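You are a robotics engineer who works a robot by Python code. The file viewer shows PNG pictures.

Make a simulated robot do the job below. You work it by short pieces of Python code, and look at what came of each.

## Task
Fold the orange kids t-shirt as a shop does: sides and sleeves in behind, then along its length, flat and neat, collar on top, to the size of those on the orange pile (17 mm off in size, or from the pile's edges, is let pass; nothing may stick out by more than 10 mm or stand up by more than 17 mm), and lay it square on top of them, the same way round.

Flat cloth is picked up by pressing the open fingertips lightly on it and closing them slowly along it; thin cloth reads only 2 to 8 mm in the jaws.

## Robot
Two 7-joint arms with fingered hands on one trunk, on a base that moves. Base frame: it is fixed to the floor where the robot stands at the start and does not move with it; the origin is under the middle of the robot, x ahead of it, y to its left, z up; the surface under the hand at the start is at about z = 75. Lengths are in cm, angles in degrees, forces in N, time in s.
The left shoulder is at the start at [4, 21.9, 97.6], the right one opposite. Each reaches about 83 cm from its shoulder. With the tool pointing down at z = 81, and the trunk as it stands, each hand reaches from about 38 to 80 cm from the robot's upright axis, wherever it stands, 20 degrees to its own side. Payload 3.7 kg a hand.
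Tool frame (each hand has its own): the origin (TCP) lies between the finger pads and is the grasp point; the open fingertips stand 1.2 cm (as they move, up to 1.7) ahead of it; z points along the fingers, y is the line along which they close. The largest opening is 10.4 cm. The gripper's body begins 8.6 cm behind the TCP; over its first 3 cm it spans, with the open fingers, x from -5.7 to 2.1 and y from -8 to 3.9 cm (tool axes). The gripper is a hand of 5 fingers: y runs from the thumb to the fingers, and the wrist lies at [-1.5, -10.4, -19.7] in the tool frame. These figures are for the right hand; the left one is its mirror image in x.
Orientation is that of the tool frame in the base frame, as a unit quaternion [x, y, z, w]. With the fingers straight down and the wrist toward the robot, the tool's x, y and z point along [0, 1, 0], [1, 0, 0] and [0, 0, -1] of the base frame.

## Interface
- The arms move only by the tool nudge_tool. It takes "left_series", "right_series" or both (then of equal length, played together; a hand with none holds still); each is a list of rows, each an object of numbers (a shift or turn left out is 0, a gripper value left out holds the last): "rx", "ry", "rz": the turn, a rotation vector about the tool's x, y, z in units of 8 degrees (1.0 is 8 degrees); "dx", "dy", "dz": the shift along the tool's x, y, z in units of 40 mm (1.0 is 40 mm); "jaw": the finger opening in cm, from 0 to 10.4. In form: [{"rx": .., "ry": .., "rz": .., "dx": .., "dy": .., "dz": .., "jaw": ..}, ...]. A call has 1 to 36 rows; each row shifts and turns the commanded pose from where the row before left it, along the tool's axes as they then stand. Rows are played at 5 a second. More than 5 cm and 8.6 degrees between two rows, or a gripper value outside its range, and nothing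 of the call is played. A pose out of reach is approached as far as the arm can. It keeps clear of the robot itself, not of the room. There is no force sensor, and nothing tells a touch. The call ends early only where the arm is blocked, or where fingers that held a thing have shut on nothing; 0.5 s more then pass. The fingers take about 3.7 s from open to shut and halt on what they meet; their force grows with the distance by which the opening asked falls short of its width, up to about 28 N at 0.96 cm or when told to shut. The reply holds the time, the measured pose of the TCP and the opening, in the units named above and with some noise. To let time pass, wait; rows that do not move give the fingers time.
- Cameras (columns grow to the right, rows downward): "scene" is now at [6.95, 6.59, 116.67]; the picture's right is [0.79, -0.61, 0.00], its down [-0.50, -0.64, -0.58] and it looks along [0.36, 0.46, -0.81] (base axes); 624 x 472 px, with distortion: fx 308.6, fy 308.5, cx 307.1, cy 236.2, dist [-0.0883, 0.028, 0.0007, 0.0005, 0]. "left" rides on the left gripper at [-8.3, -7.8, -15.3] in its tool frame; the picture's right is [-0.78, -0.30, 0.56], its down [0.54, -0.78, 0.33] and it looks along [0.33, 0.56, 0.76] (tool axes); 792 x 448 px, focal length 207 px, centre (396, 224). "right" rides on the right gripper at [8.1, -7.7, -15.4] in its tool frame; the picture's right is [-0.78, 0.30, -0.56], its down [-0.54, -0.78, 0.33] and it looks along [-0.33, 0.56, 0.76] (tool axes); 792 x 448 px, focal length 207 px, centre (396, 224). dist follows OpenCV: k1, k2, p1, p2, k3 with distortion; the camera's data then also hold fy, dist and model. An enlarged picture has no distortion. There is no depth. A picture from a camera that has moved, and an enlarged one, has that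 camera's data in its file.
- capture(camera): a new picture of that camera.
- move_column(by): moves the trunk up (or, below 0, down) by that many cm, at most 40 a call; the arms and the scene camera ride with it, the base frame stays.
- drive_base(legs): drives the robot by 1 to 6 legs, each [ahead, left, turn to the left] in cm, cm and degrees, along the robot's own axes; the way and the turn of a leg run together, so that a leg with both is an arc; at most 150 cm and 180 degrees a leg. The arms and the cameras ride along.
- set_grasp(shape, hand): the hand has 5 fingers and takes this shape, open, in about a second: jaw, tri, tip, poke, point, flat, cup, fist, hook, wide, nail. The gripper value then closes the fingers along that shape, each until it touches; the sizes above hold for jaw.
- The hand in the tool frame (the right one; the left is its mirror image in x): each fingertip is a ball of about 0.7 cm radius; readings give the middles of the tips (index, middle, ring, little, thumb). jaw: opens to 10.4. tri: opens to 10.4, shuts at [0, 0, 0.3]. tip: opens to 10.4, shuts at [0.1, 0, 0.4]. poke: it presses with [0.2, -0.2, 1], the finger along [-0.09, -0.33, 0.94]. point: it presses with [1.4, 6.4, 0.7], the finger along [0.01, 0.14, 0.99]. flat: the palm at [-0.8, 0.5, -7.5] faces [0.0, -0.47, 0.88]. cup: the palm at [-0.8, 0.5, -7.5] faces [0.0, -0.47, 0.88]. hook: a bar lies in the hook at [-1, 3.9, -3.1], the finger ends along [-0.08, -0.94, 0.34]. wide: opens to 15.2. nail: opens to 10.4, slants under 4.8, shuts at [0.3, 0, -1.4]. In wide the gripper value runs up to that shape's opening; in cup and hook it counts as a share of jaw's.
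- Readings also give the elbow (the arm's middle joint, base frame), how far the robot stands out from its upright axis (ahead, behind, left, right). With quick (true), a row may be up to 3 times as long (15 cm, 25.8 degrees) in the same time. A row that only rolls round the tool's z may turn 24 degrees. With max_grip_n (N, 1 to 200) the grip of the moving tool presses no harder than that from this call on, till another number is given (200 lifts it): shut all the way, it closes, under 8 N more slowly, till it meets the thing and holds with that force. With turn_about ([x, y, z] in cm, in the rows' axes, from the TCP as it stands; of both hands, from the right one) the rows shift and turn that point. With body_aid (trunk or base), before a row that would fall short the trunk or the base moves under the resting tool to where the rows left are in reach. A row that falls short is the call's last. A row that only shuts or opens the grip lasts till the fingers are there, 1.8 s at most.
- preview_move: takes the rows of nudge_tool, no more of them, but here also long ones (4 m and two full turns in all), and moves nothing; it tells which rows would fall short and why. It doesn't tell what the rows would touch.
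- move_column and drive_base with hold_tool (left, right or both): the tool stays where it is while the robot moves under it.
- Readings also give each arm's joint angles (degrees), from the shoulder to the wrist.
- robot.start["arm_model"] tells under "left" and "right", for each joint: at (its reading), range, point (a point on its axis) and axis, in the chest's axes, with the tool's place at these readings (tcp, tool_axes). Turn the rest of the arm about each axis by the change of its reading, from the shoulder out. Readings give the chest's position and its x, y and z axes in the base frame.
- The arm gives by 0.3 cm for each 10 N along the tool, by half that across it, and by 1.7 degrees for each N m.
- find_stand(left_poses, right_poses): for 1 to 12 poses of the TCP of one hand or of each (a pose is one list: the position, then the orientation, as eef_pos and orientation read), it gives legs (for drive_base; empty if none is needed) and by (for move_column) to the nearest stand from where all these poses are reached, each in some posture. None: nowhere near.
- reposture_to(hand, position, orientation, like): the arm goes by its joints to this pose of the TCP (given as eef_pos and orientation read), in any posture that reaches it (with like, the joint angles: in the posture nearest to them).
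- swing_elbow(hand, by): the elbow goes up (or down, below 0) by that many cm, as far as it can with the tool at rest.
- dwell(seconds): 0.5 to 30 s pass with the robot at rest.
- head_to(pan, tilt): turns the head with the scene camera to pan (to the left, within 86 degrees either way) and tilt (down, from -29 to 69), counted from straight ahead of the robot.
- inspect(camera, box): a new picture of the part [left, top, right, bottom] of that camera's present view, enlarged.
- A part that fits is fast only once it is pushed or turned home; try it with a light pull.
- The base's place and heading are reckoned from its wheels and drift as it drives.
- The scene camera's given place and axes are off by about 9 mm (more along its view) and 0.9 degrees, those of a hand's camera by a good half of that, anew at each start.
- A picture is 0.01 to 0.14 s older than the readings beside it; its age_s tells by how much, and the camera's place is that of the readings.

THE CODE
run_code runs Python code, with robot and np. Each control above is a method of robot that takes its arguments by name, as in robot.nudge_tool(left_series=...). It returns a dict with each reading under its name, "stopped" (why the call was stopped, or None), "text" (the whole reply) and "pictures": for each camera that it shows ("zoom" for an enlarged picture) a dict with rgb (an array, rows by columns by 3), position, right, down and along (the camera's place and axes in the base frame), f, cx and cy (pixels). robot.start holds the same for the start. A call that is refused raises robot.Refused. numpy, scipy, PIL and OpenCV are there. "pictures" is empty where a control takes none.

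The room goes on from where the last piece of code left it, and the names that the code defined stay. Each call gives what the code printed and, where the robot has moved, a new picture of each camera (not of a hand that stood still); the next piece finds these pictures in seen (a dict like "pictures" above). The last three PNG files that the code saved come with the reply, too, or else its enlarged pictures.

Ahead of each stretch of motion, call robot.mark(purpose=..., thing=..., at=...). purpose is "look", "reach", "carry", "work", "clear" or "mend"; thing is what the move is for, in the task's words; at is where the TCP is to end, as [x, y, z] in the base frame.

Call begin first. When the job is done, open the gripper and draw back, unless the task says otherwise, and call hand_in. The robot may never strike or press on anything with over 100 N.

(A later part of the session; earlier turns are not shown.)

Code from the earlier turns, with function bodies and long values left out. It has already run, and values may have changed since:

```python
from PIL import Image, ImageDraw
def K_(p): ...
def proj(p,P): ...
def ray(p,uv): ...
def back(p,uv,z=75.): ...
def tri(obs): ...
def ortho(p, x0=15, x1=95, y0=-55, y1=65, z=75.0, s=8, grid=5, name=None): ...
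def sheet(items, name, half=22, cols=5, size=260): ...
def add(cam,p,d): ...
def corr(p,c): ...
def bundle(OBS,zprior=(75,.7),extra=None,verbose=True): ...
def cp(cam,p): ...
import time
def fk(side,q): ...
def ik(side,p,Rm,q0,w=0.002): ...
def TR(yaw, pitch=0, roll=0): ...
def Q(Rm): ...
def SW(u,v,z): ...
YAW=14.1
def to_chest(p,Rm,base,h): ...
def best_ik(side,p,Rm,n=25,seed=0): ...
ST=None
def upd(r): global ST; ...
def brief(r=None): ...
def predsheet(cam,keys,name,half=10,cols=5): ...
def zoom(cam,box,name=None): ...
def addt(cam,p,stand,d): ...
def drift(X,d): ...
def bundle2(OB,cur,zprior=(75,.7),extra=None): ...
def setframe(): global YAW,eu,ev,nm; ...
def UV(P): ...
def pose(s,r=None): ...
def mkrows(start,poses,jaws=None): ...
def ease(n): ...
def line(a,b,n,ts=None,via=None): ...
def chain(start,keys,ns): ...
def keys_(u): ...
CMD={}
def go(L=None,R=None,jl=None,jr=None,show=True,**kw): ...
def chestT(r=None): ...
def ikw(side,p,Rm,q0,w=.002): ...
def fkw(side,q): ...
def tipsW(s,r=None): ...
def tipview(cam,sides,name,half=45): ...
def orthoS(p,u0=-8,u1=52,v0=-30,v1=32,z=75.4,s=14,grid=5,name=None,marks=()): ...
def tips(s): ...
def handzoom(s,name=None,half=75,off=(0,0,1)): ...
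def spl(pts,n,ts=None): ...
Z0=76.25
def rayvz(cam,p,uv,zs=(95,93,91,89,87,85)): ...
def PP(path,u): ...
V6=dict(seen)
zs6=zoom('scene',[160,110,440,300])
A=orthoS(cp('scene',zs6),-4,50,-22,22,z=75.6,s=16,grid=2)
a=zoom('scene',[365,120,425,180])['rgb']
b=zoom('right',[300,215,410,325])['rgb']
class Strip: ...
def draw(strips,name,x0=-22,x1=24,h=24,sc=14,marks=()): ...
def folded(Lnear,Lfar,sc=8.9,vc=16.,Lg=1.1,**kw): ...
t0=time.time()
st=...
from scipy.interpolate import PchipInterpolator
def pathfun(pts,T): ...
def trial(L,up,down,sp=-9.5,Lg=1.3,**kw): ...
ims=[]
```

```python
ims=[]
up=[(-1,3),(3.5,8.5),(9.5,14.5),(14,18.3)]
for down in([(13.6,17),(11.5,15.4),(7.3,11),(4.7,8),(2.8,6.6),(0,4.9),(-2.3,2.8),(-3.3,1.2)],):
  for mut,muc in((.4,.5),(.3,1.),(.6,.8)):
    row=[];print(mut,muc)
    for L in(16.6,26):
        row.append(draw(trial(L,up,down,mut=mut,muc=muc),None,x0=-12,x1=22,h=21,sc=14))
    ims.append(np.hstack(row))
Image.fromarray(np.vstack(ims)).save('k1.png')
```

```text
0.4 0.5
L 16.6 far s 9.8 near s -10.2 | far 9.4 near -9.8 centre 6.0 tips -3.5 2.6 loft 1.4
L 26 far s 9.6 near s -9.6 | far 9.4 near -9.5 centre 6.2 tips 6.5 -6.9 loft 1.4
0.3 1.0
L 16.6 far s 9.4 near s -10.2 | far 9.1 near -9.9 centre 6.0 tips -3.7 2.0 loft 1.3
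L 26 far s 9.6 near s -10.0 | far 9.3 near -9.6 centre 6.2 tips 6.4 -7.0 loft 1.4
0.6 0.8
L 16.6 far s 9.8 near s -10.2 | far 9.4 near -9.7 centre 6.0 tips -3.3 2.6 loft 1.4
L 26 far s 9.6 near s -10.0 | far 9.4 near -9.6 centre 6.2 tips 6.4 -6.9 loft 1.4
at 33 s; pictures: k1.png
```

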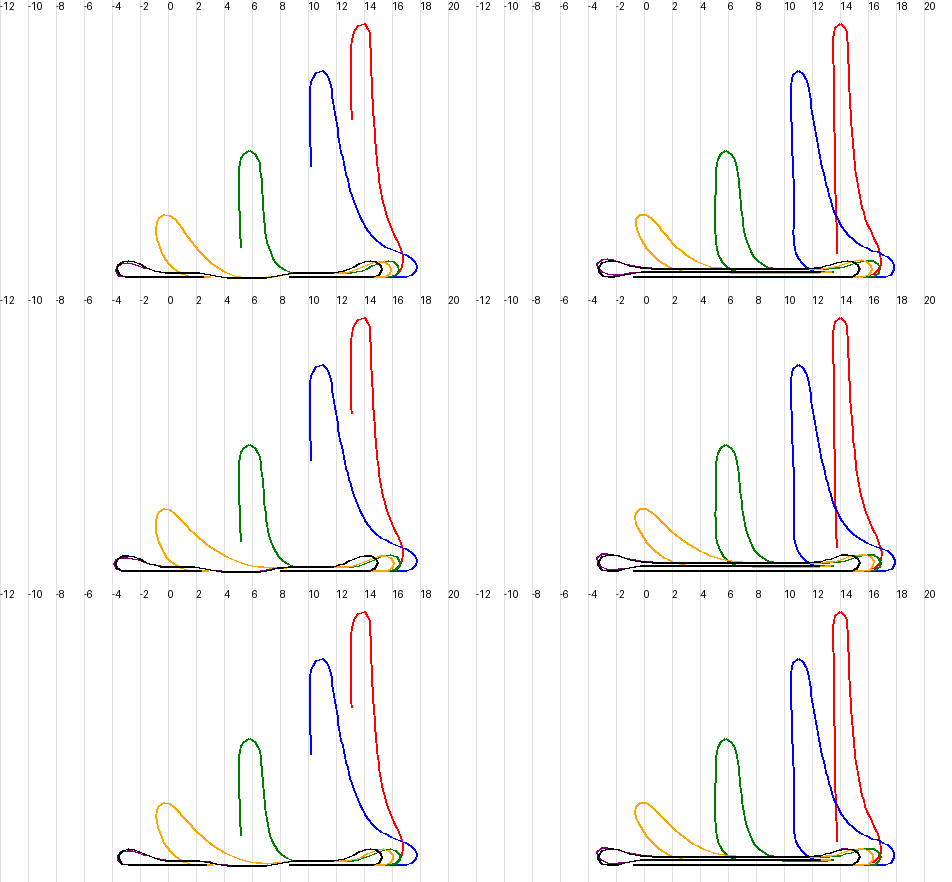

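```python
robot.mark(purpose='reach',thing='orange t-shirt, near fold line at shoulder and hem',at=list(SW(5.9,-1.6,76.2)))
Y2=YAW+1.5
go(line(CMD['left'],(SW(5.9,-1.6,79.3),TR(Y2)),9,via=SW(5.7,3,82)),line(CMD['right'],(SW(42.3,-.4,79.3),TR(Y2)),9,via=SW(42.2,4,82)),show=False)
V7={c:robot.capture(camera=c)['pictures'][c] for c in('scene','left','right')}
mk=list(UV(tipsW('left')))+list(UV(tipsW('right')))
Image.fromarray(np.hstack([orthoS(cp('left',V7['left']),-4,28,-20,20,z=75.6,s=17,grid=2,marks=mk),orthoS(cp('right',V7['right']),18,50,-20,20,z=75.6,s=17,grid=2,marks=mk)])).save('k2.png')
```

```text
left uvz [ 5.95 -1.62 79.34] err [-0.01 -0.05  0.04] [ 0.04 -0.32  0.15] open 4.19
right uvz [42.39 -0.57 79.4 ] err [-0.14 -0.13  0.1 ] [-0.09  0.07  0.06] open 4.21
at 35 s; pictures: scene, right, left, k2.png
```

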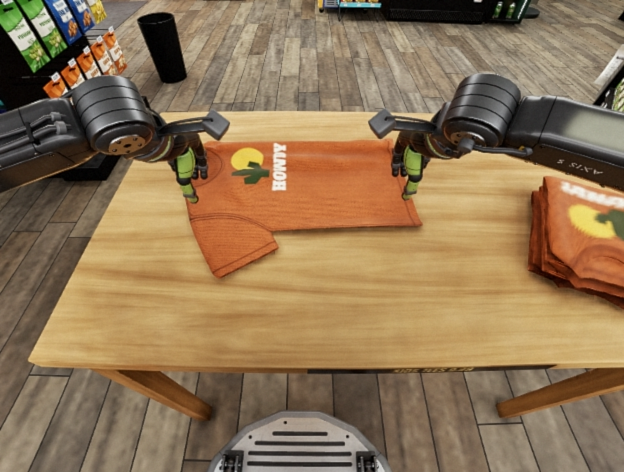

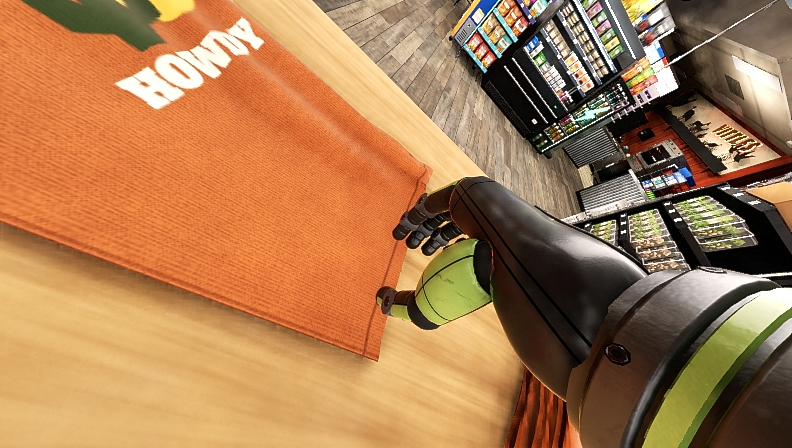

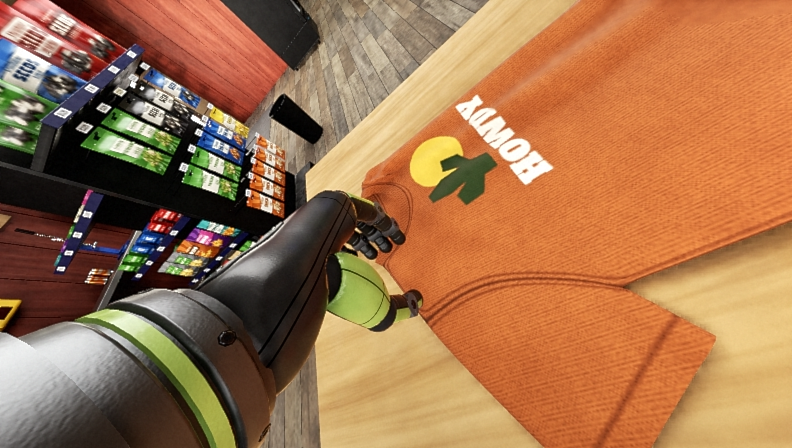

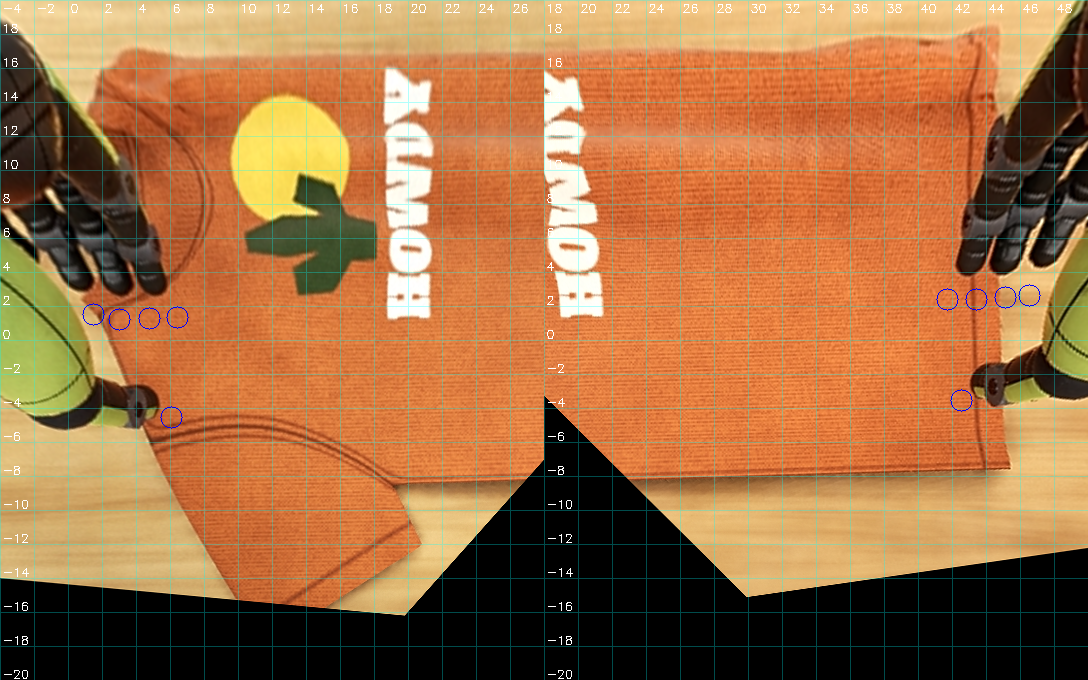

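```python
GL=(5.9,-1.5);GR=(42.3,-.35)
def down2(zs): 
    return go([(SW(*GL,z),TR(Y2)) for z in zs],[(SW(*GR,z),TR(Y2)) for z in zs],show=False)
down2([78.6,77.6,76.8,76.3,75.95]);
```

```text
left uvz [ 5.91 -1.52 76.22] err [-0.01 -0.01  0.27] [ 0.06 -0.48  0.06] open 4.24
right uvz [42.34 -0.42 76.36] err [-0.06 -0.06  0.41] [-0.07 -0.09 -0.1 ] open 4.35
at 37 s; pictures: scene, right, left
```

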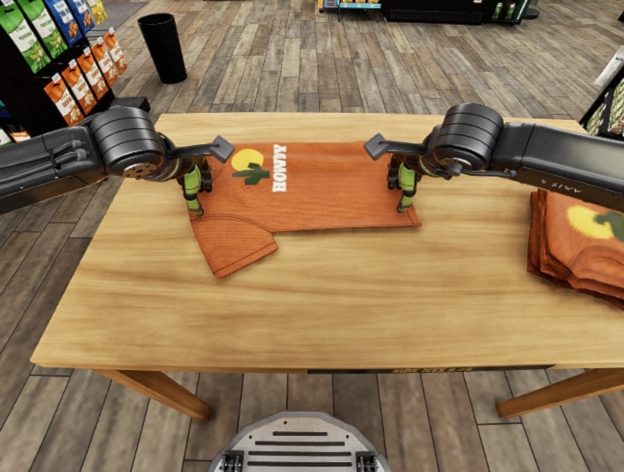

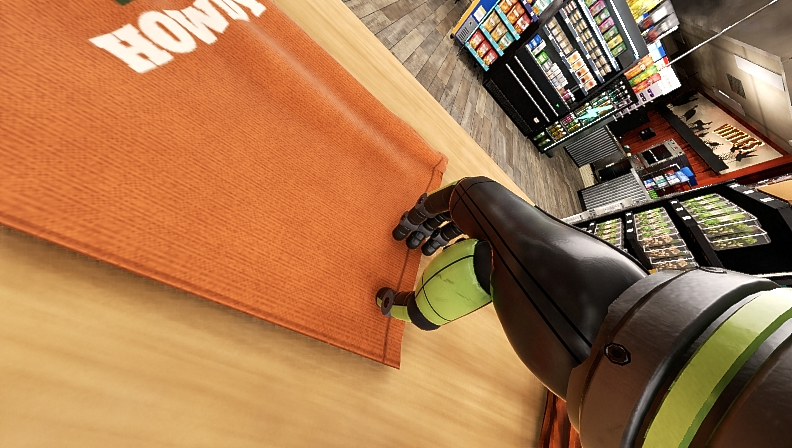

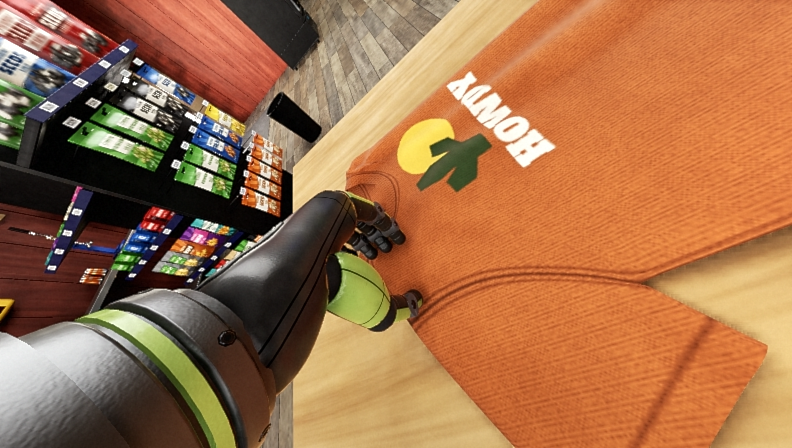

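```python
j=[3.9,3.5,3.1,2.7,2.35,2.0,1.65,1.3,0,0,0]
go([CMD['left']]*len(j),[CMD['right']]*len(j),j,j)
handzoom('left','k1.png');handzoom('right','k2.png');zoom('scene',[150,110,450,300],'k3.png');
```

```text
t 39.8 stopped None base [-4.32, 20.22, 13.0] chest [-4.33, 19.87, 97.66]
left [42.98, 49.25, 76.18] y [0.97 0.25 0.01] z [ 0.01 -0.   -1.  ] open 0.84 q [84.5, 47.9, -86.4, 110.1, 52.1, -74.8, 68.1] elbow [11.49, 68.91, 95.71]
   tips [[-0.22, 1.29, 0.39], [1.12, 1.07, 0.24], [2.81, 0.81, 0.03], [4.35, 0.98, -1.16], [-0.02, -0.19, -0.07]]
right [52.13, 14.01, 76.31] y [0.97 0.25 0.  ] z [ 0.  0. -1.] open 0.86 q [91.6, 48.5, -95.1, 107.7, -123.7, 67.8, -114.2] elbow [31.49, -17.29, 98.21]
   tips [[0.61, 1.26, 0.4], [-1.16, 0.99, 0.17], [-2.72, 0.83, 0.01], [-4.2, 0.97, -1.17], [0.06, -0.11, -0.09]]
left uvz [ 5.97 -1.48 76.18] err [ 0.04 -0.06  0.23] [-0.03 -0.41  0.06] open 0.84
right uvz [42.36 -0.48 76.31] err [-0.11 -0.09  0.36] [ 0.02 -0.16 -0.1 ] open 0.86
at 40 s; pictures: scene, right, left, k1.png, k2.png, k3.png
```

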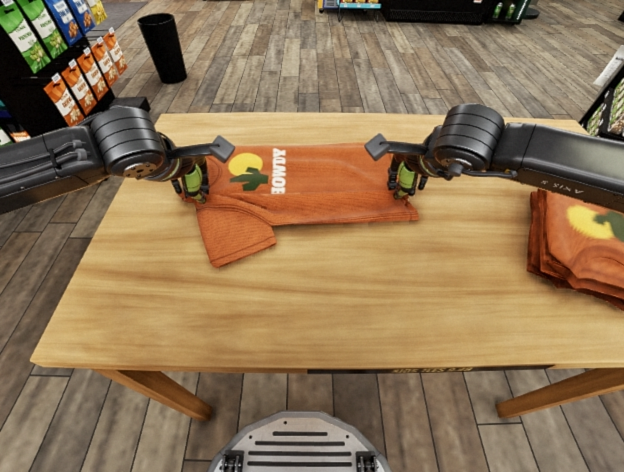

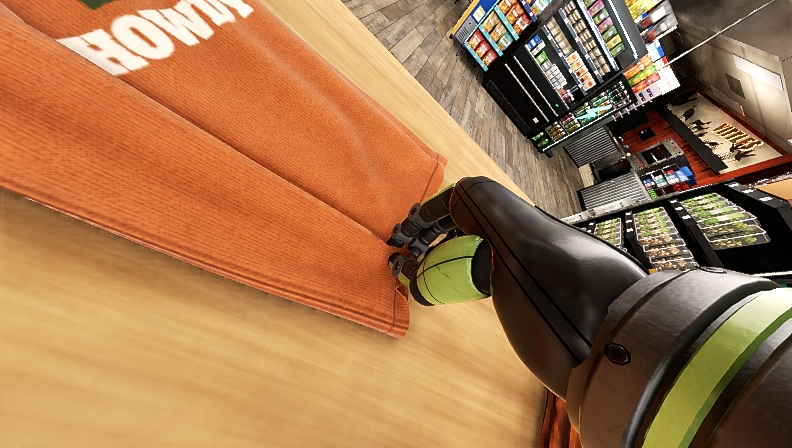

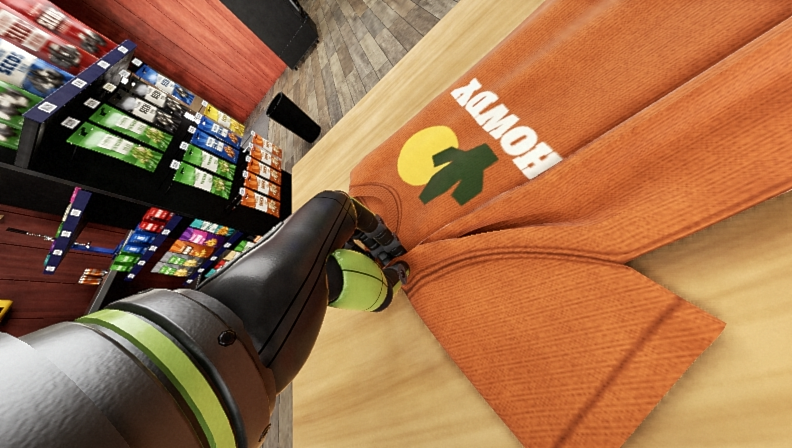

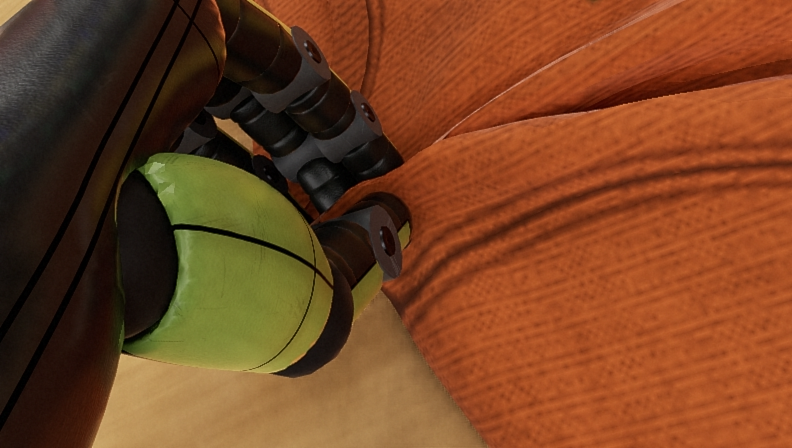

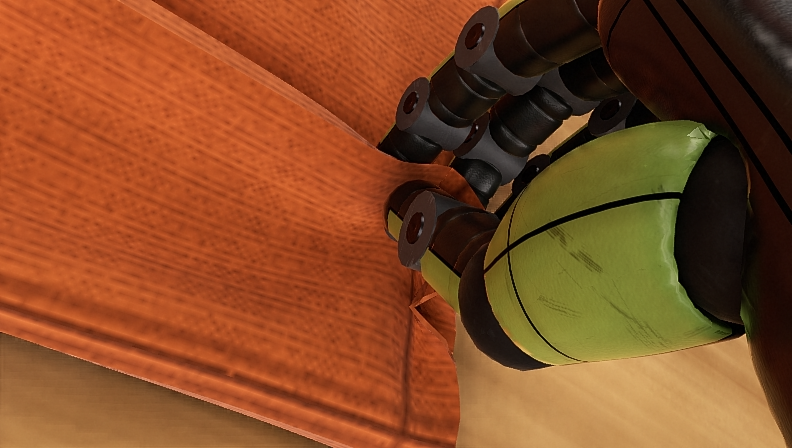

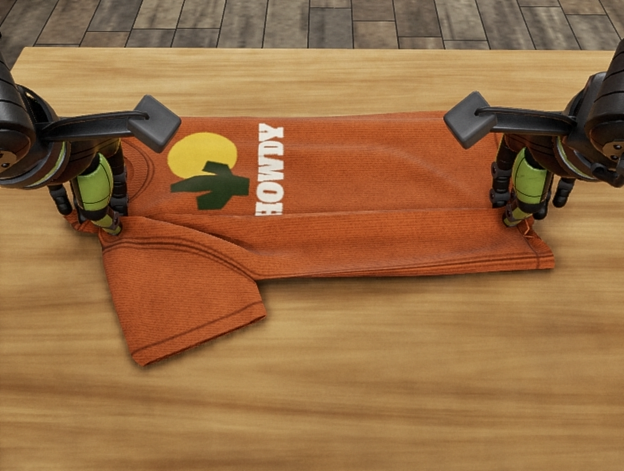

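```python
zoom('scene',[380,178,432,230],'k1.png');zoom('right',[345,255,435,345],'k2.png');zoom('scene',[172,175,232,225],'k3.png');
```

```text
at 41 s; pictures: k1.png, k2.png, k3.png
```

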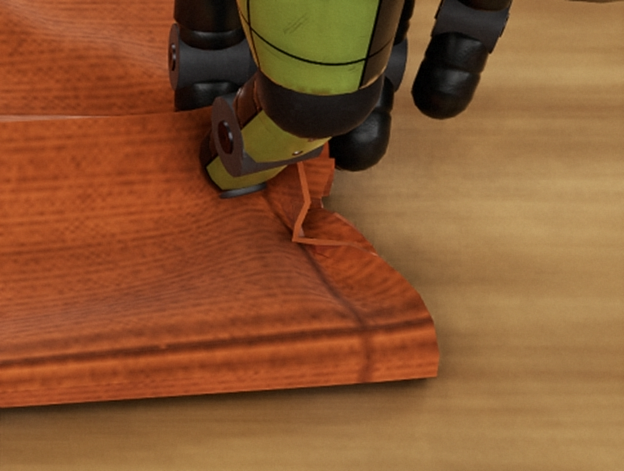

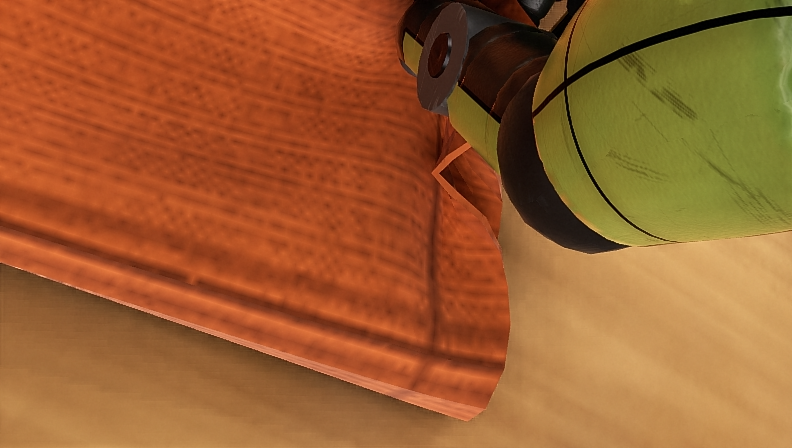

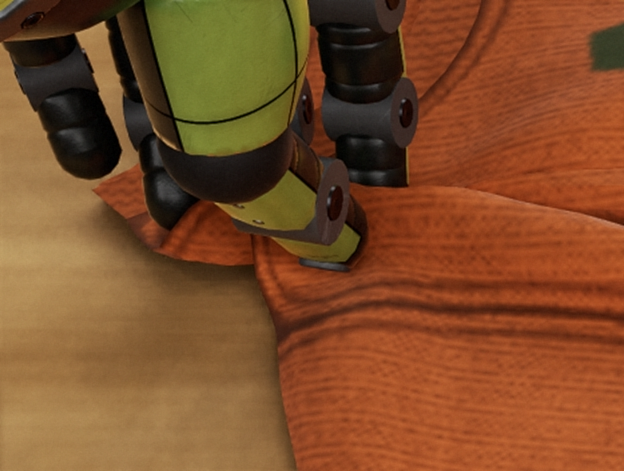

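```python
def PL(path,G,du,yaw=None):
    # path rows: (v at mid-length, h, pitch, spread)
    vm=(GL[1]+GR[1])/2
    return [(SW(G[0]+du*e,G[1]+(v-vm),Z0+h),TR(Y2 if yaw is None else yaw,p)) for v,h,p,e in path]
vm=(GL[1]+GR[1])/2
p1=spl([(vm,-.3,0,0),(vm+.3,2.2,0,.1),(vm+2.2,5,0,.15)],6)
robot.mark(purpose='work',thing='orange t-shirt, fold near side and sleeve in behind',at=list(SW(5.9,13.4,Z0+17.5)))
go(PL(p1,GL,-1),PL(p1,GR,1),show=False)
c=proj(cp('scene',robot.capture(camera='scene')['pictures']['scene']),pose('right')[0]-[0,0,3])
zoom('scene',[c[0]-30,c[1]-30,c[0]+40,c[1]+40],'k1.png');zoom('right',[300,230,460,370],'k2.png');zoom('scene',[150,110,450,300],'k3.png');
```

```text
left uvz [ 5.77  0.71 81.39] err [ 0.02 -0.01  0.14] [-0.05 -0.25  0.06] open 0.59
right uvz [42.55  1.8  81.28] err [-0.03 -0.11  0.03] [-0.02  0.16  0.06] open 0.54
at 43 s; pictures: scene, right, left, k1.png, k2.png, k3.png
```

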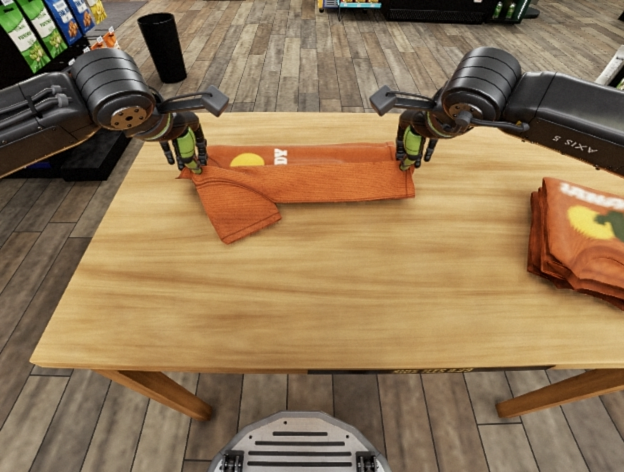

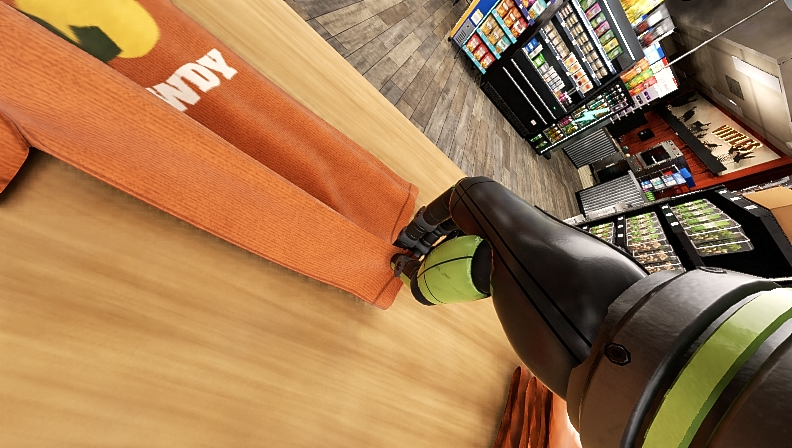

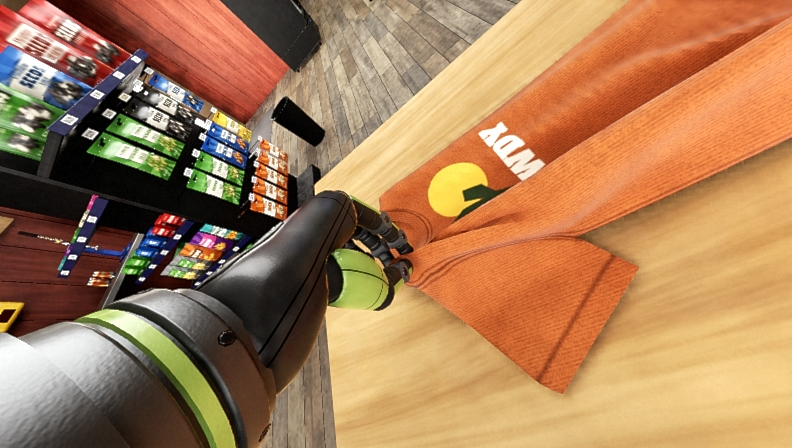

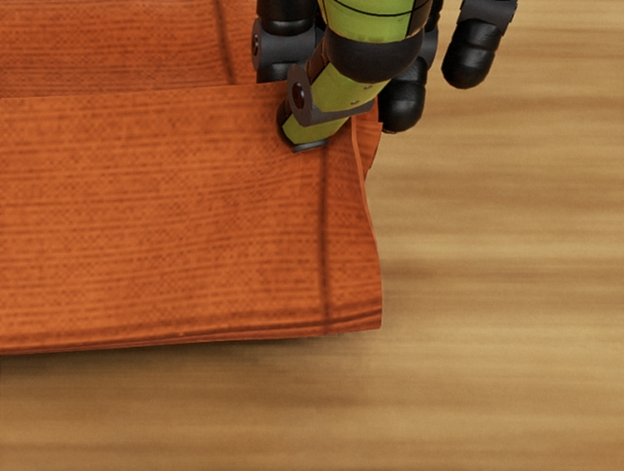

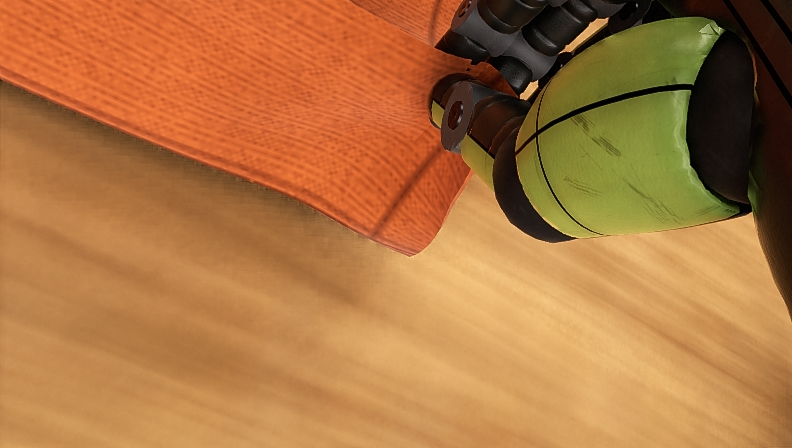

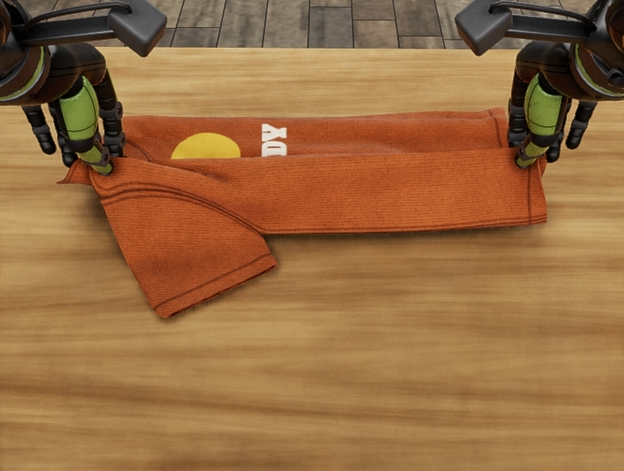

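```python
V8=dict(seen)
zs8=zoom('scene',[160,110,440,260])
A=orthoS(cp('scene',zs8),-4,50,-10,22,z=76.5,s=18,grid=2);B=orthoS(cp('scene',zs6),-4,50,-10,22,z=76.5,s=18,grid=2)
Image.fromarray(np.vstack([A,B])).save('k1.png')
Image.fromarray(np.hstack([orthoS(cp('left',V8['left']),-4,28,-10,22,z=76.5,s=17,grid=2),orthoS(cp('right',V8['right']),18,50,-10,22,z=76.5,s=17,grid=2)])).save('k2.png')
```

```text
at 43 s; pictures: k1.png, k2.png
```

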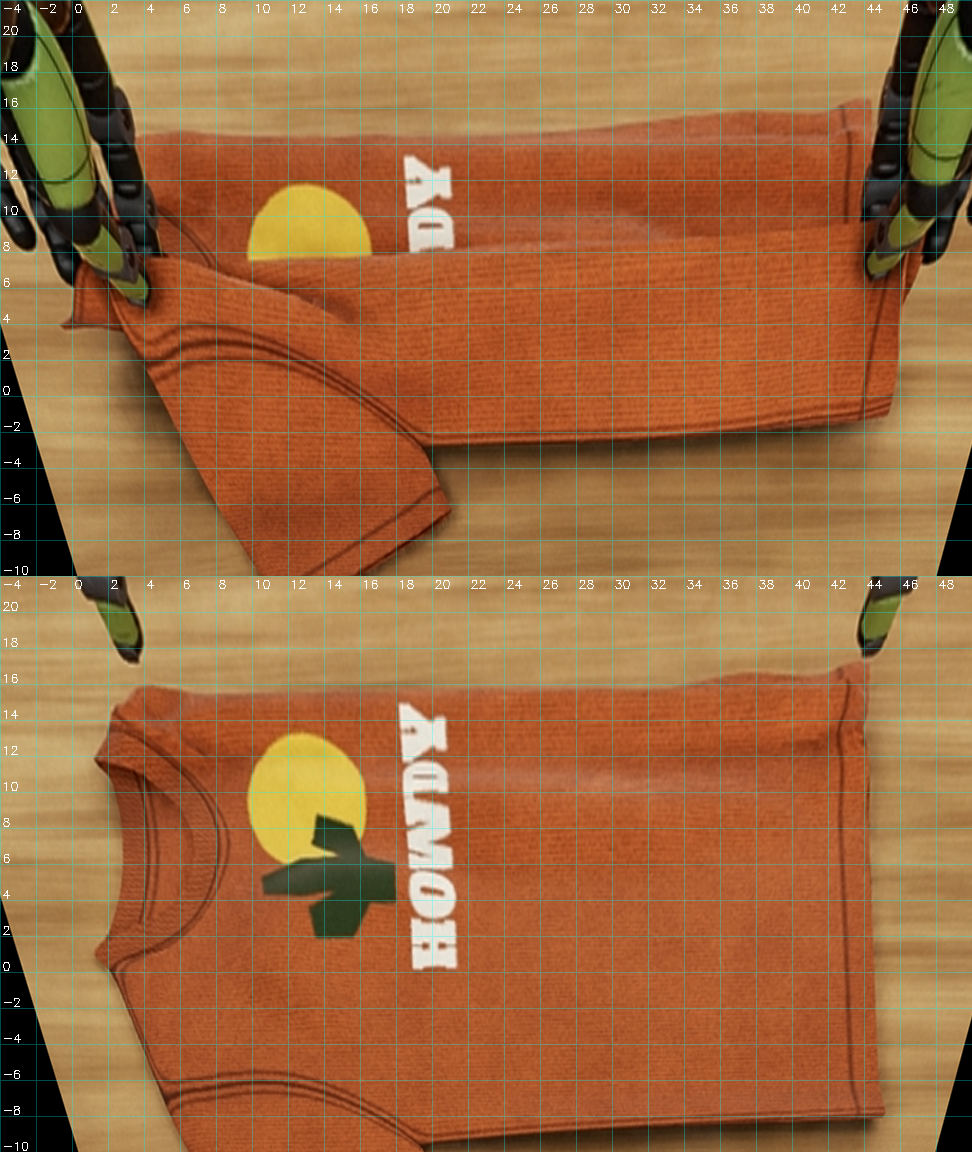

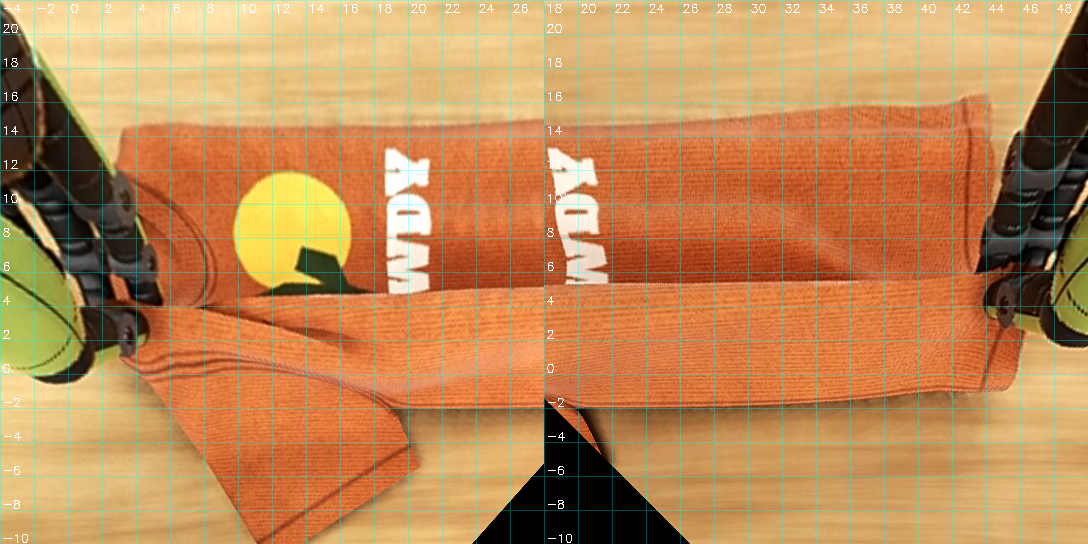

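```python
p2=spl([(vm+2.2,5,0,.15),(4.6,8.8,0,.15),(9.3,14,0,.15),(12.6,17.6,0,.15)],12)
go(PL(p2,GL,-1),PL(p2,GR,1),show=False)
c=proj(cp('scene',robot.capture(camera='scene')['pictures']['scene']),pose('right')[0]-[0,0,8])
zoom('scene',[c[0]-50,c[1]-50,c[0]+50,c[1]+60],'k1.png');zoom('right',[200,170,460,370],'k2.png');zoom('scene',[140,20,480,230],'k3.png');
```

```text
left uvz [ 5.75 12.01 93.99] err [-0.01 -0.01  0.14] [ 0.04 -0.32  0.22] open 0.59
right uvz [42.49 13.13 93.92] err [-0.03 -0.05  0.07] [-0.07 -0.09 -0.19] open 0.54
at 47 s; pictures: scene, right, left, k1.png, k2.png, k3.png
```

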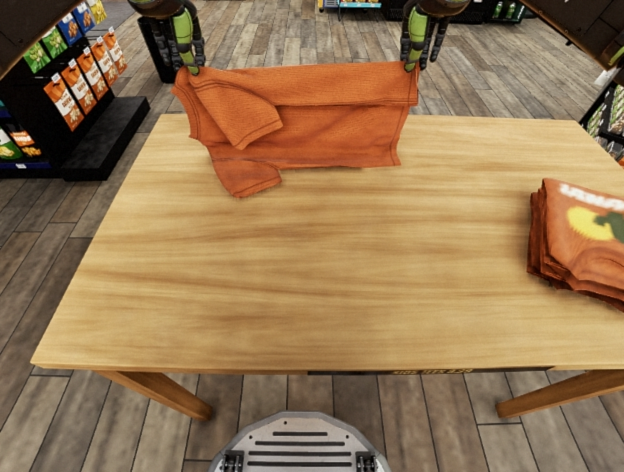

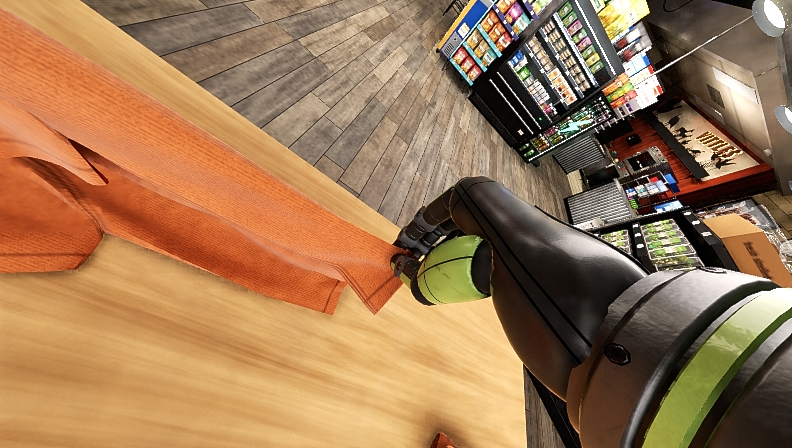

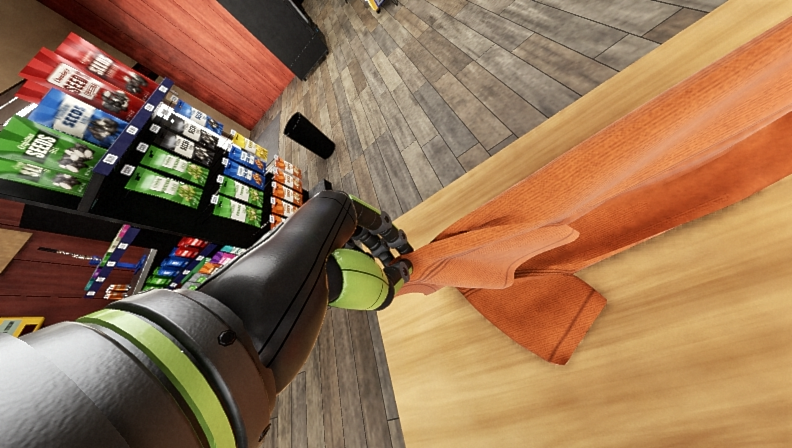

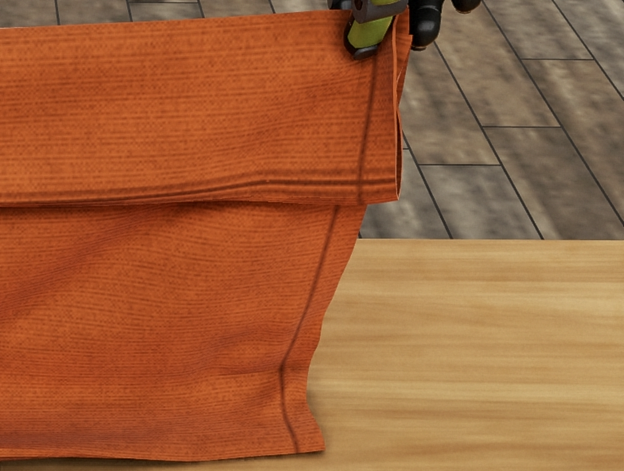

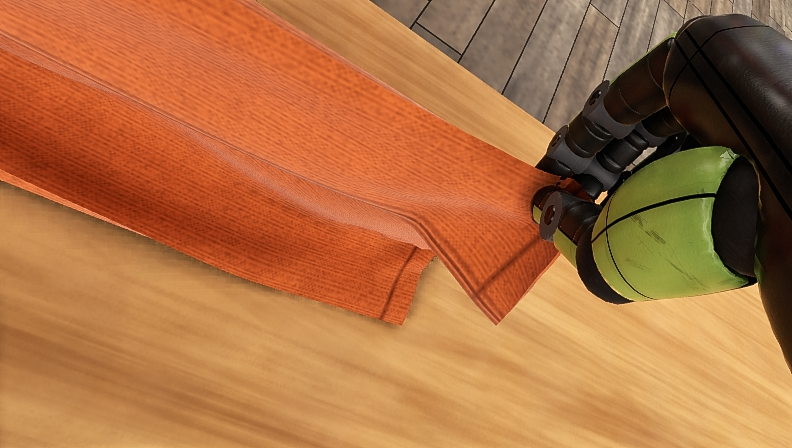

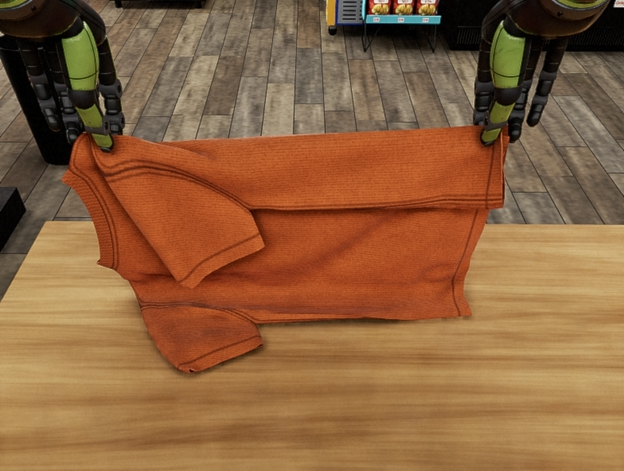

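```python
V9=dict(seen)
zs9=zoom('scene',[170,90,320,210],'k1.png');zl9=zoom('left',[420,190,680,380],'k2.png')
zsA=zoom('scene',[140,20,480,230]);zrA=zoom('right',[200,170,460,370])
S_=cp('scene',V9['scene']);L_=cp('left',V9['left']);R_=cp('right',V9['right'])
def T2(a,ua,b,ub):
    X,e=tri([(a,np.array(ua,float)),(b,np.array(ub,float))]);return UV(X),np.round(np.abs(e).max(),1)
a=cp('scene',zsA);b=cp('right',zrA)
print('near hem corner',T2(a,(504,208),b,(497,325)))
print('far flap hem corner',T2(a,(471,316),b,(402,324)))
print('near sleeve tip',T2(a,(189,288),L_,(508,288)))
print('near cuff low',T2(a,(264,246),L_,(580,234)),T2(a,(264,246),R_,(107,184)))
print('near armpit',T2(a,(252,208),R_,(70,140)))
print('far cuff low',T2(a,(262,344),L_,(607,303)))
print('far tip',T2(a,(191,373),L_,(560,365)))
print('far armpit',T2(a,(259,323),L_,(575,273)),T2(a,(259,323),R_,(104,233)))
```

```text
near hem corner (array([44.77,  9.6 , 88.88]), np.float64(4.7))
far flap hem corner (array([45.03,  9.98, 75.08]), np.float64(2.4))
near sleeve tip (array([11.97,  8.94, 79.62]), np.float64(0.7))
near cuff low (array([20.68, 10.38, 84.05]), np.float64(0.1)) (array([20.63, 10.38, 84.09]), np.float64(0.8))
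near armpit (array([19.64, 10.98, 88.01]), np.float64(0.2))
far cuff low (array([20.19,  4.15, 75.61]), np.float64(1.0))
far tip (array([12.5 , -0.15, 75.24]), np.float64(2.7))
far armpit (array([19.6 ,  8.17, 75.28]), np.float64(0.9)) (array([19.54,  7.83, 75.76]), np.float64(2.4))
at 47 s; pictures: k1.png, k2.png
```

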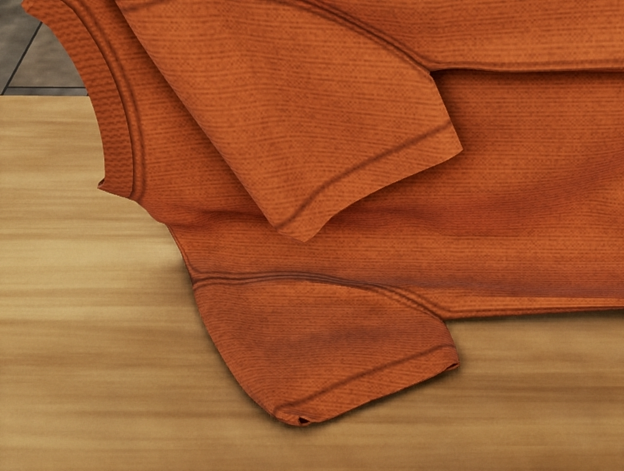

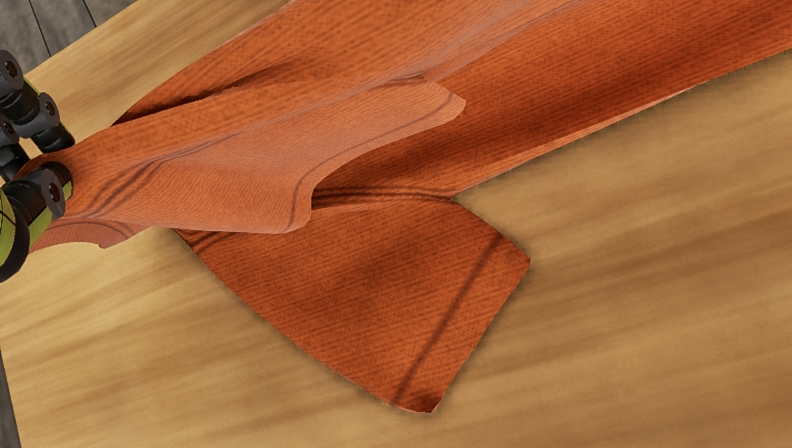

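```python
tcp=[(12.6,17.6),(15,16.3),(15.8,14.2),(13.6,13),(10,10.3),(8,8),(5.8,5.2),(3.5,4.2),(.8,2.8),(-1.4,.9)]
sp_=[(v+(1.0 if i<6 else .4 if i<8 else -.3),h+(1.5 if i<8 else .9)) for i,(v,h) in enumerate(tcp)]
ims=[]
for mut,muc in((.4,.5),(.3,1.),(.6,.8)):
    row=[];print(mut,muc)
    for L in(16.6,25):
        row.append(draw(trial(L,[(-1,3),(3.5,8.5),(9.5,14.5),sp_[0]],sp_[1:],sp=-9.3,mut=mut,muc=muc),None,x0=-10,x1=24,h=21,sc=14))
    ims.append(np.hstack(row))
Image.fromarray(np.vstack(ims)).save('k1.png')
```

```text
0.4 0.5
L 16.6 far s 9.0 near s -10.2 | far 8.7 near -9.7 centre 7.4 tips -3.3 1.2 loft 1.3
L 25 far s 9.0 near s -9.4 | far 8.8 near -9.3 centre 7.4 tips 6.1 -7.1 loft 1.4
0.3 1.0
L 16.6 far s 8.6 near s -10.2 | far 8.2 near -9.9 centre 7.5 tips -3.7 0.2 loft 1.4
L 25 far s 8.2 near s -9.4 | far 7.8 near -9.2 centre 7.3 tips 6.2 -8.9 loft 1.7
0.6 0.8
L 16.6 far s 9.0 near s -9.8 | far 8.7 near -9.6 centre 7.5 tips -3.1 1.2 loft 1.3
L 25 far s 9.0 near s -9.4 | far 8.8 near -9.2 centre 7.3 tips 6.3 -7.1 loft 1.4
at 47 s; pictures: k1.png
```

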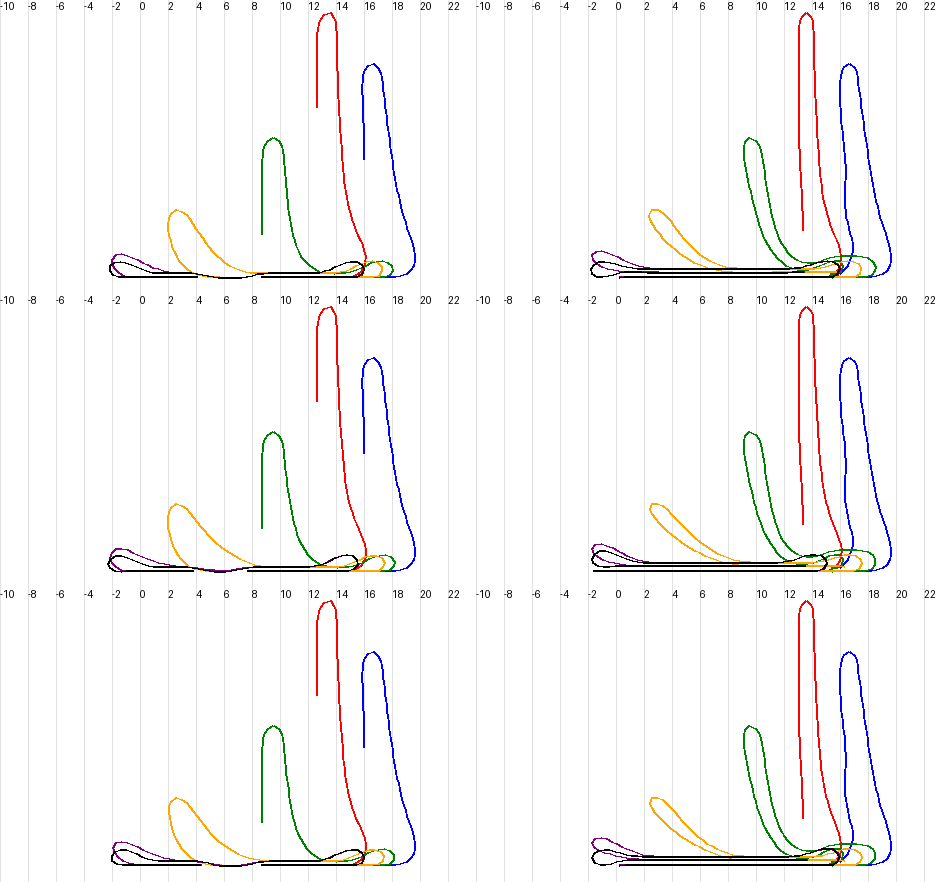

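```python
p3=spl([(12.6,17.6,0,.15),(14.3,16.7,13,.15),(15.2,14.9,25,.15)],7)
full=np.vstack([p3,spl([(15.2,14.9,25,.15),(13.6,13,25,.15),(10,10.3,25,.15),(5.8,5.2,25,.15),(-2,.9,25,.15)],12,ts=np.arange(1,13)/12)])
pv=robot.preview_move(left_series=mkrows(CMD['left'],PL(full,GL,-1)),right_series=mkrows(CMD['right'],PL(full,GR,1)));print(pv['text'][:600])
for s,G,du in(('left',GL,-1),('right',GR,1)):
    p,Rm=PL(full,G,du)[-1];q,e=ikw(s,p,Rm,ST[s+'_joint angles'],.01);print(s,q,e,[UV(x) for x in fkw(s,q)[2][3:]])
if pv['text'].startswith('every'):
    robot.mark(purpose='work',thing='orange t-shirt, fold near side and sleeve in behind',at=list(SW(5.9,-2,Z0+.9)))
    go(PL(p3,GL,-1),PL(p3,GR,1),show=False)
    zsA=zoom('scene',[140,20,480,230],'k3.png')
```

```text
every row is in reach
left fingertips at the last pose, as now bent (base frame): [[43.4, 48.8, 77.4], [42.7, 50.7, 77.4], [41.7, 52.1, 77.5], [41.0, 53.4, 78.6], [41.8, 48.9, 77.1]]
right fingertips at the last pose, as now bent (base frame): [[52.4, 14.2, 77.4], [52.3, 12.7, 77.4], [52.3, 11.1, 77.5], [52.4, 9.6, 78.7], [51.2, 13.5, 77.4]]
left [ 69.75  54.55 -82.41 127.41  14.21 -75.3   82.24] 0.041793499692660566 [array([-22.51, -31.29,  91.29]), array([-14.21, -26.54,  90.75]), array([  4.72, -20.36,  90.65]), array([  4.6 , -15.51,  88.07])]
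right [  76.29   55.87  -89.21  125.21 -164.     69.07  -96.76] 0.07082866118638914 [array([ 71.15, -30.97,  93.21]), array([ 63.06, -25.94,  92.11]), array([ 44.41, -19.13,  90.68]), array([ 44.28, -14.27,  88.08])]
left uvz [ 5.8  14.58 91.31] err [-0.03 -0.06  0.16] [-0.1   0.12  0.15] open 0.24
right uvz [42.54 15.68 91.21] err [-0.08 -0.11  0.06] [0.33 0.08 0.16] open 0.35
at 49 s; pictures: scene, right, left, k3.png
```

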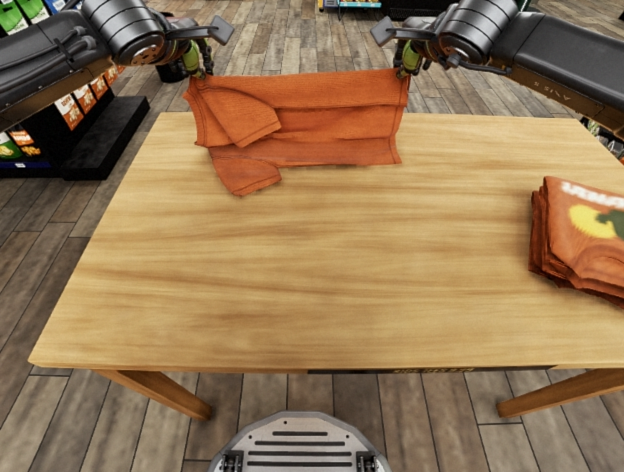

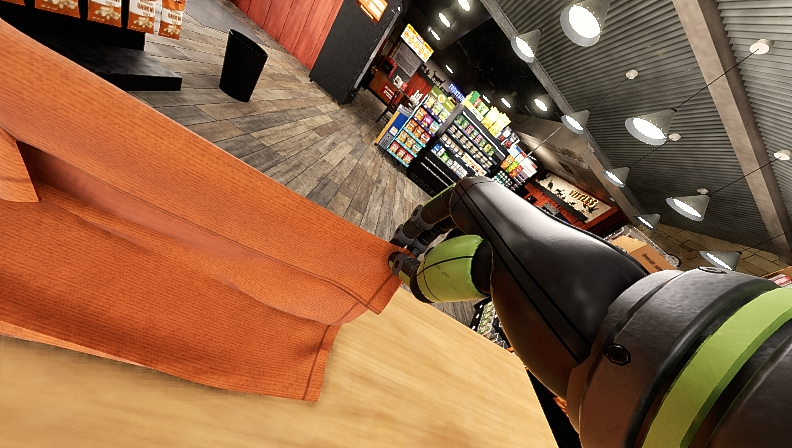

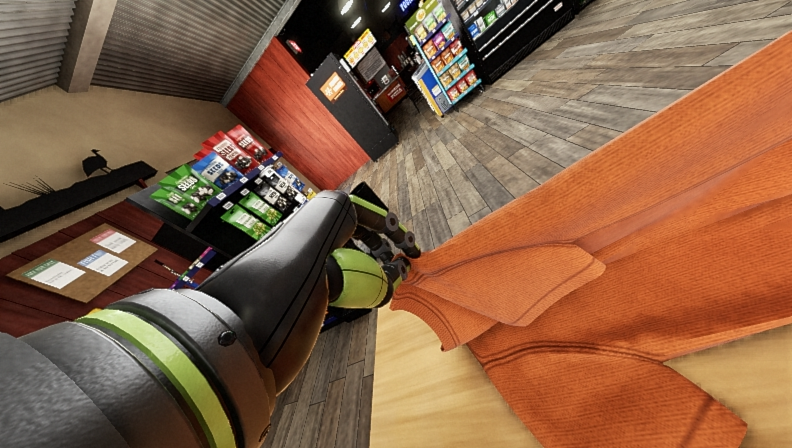

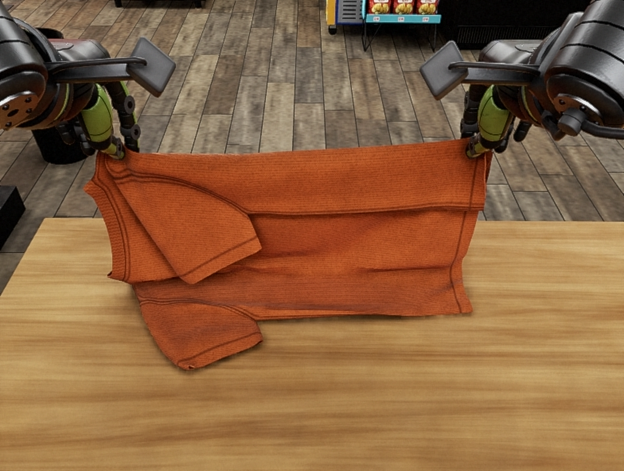

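```python
VA=dict(seen);L_=cp('left',VA['left']);R_=cp('right',VA['right']);a=cp('scene',zsA)
print('near hem corner',T2(a,(483,209),R_,(379,314)))
print('near sleeve tip',T2(a,(189,284),L_,(522,326)))
print('near cuff low',T2(a,(261,248),L_,(606,268)),T2(a,(261,248),R_,(39,201)))
print('near armpit',T2(a,(249,214),R_,(17,141)))
print('far hem',T2(a,(472,312),R_,(318,401)))
print('far neck',T2(a,(108,279),L_,(443,350)))
zoom('scene',[250,90,420,190],'k1.png');zoom('right',[60,170,420,410],'k2.png');zoom('left',[380,200,720,420],'k3.png');
```

```text
near hem corner (array([44.59, 14.49, 85.65]), np.float64(0.5))
near sleeve tip (array([11.12, 13.16, 76.62]), np.float64(0.5))
near cuff low (array([20.02, 13.21, 81.47]), np.float64(0.7)) (array([19.97, 13.88, 81.17]), np.float64(1.2))
near armpit (array([18.88, 14.34, 85.03]), np.float64(1.0))
far hem (array([45.2 , 10.19, 75.02]), np.float64(0.8))
far neck (array([ 1.39, 13.23, 77.19]), np.float64(0.1))
at 50 s; pictures: k1.png, k2.png, k3.png
```

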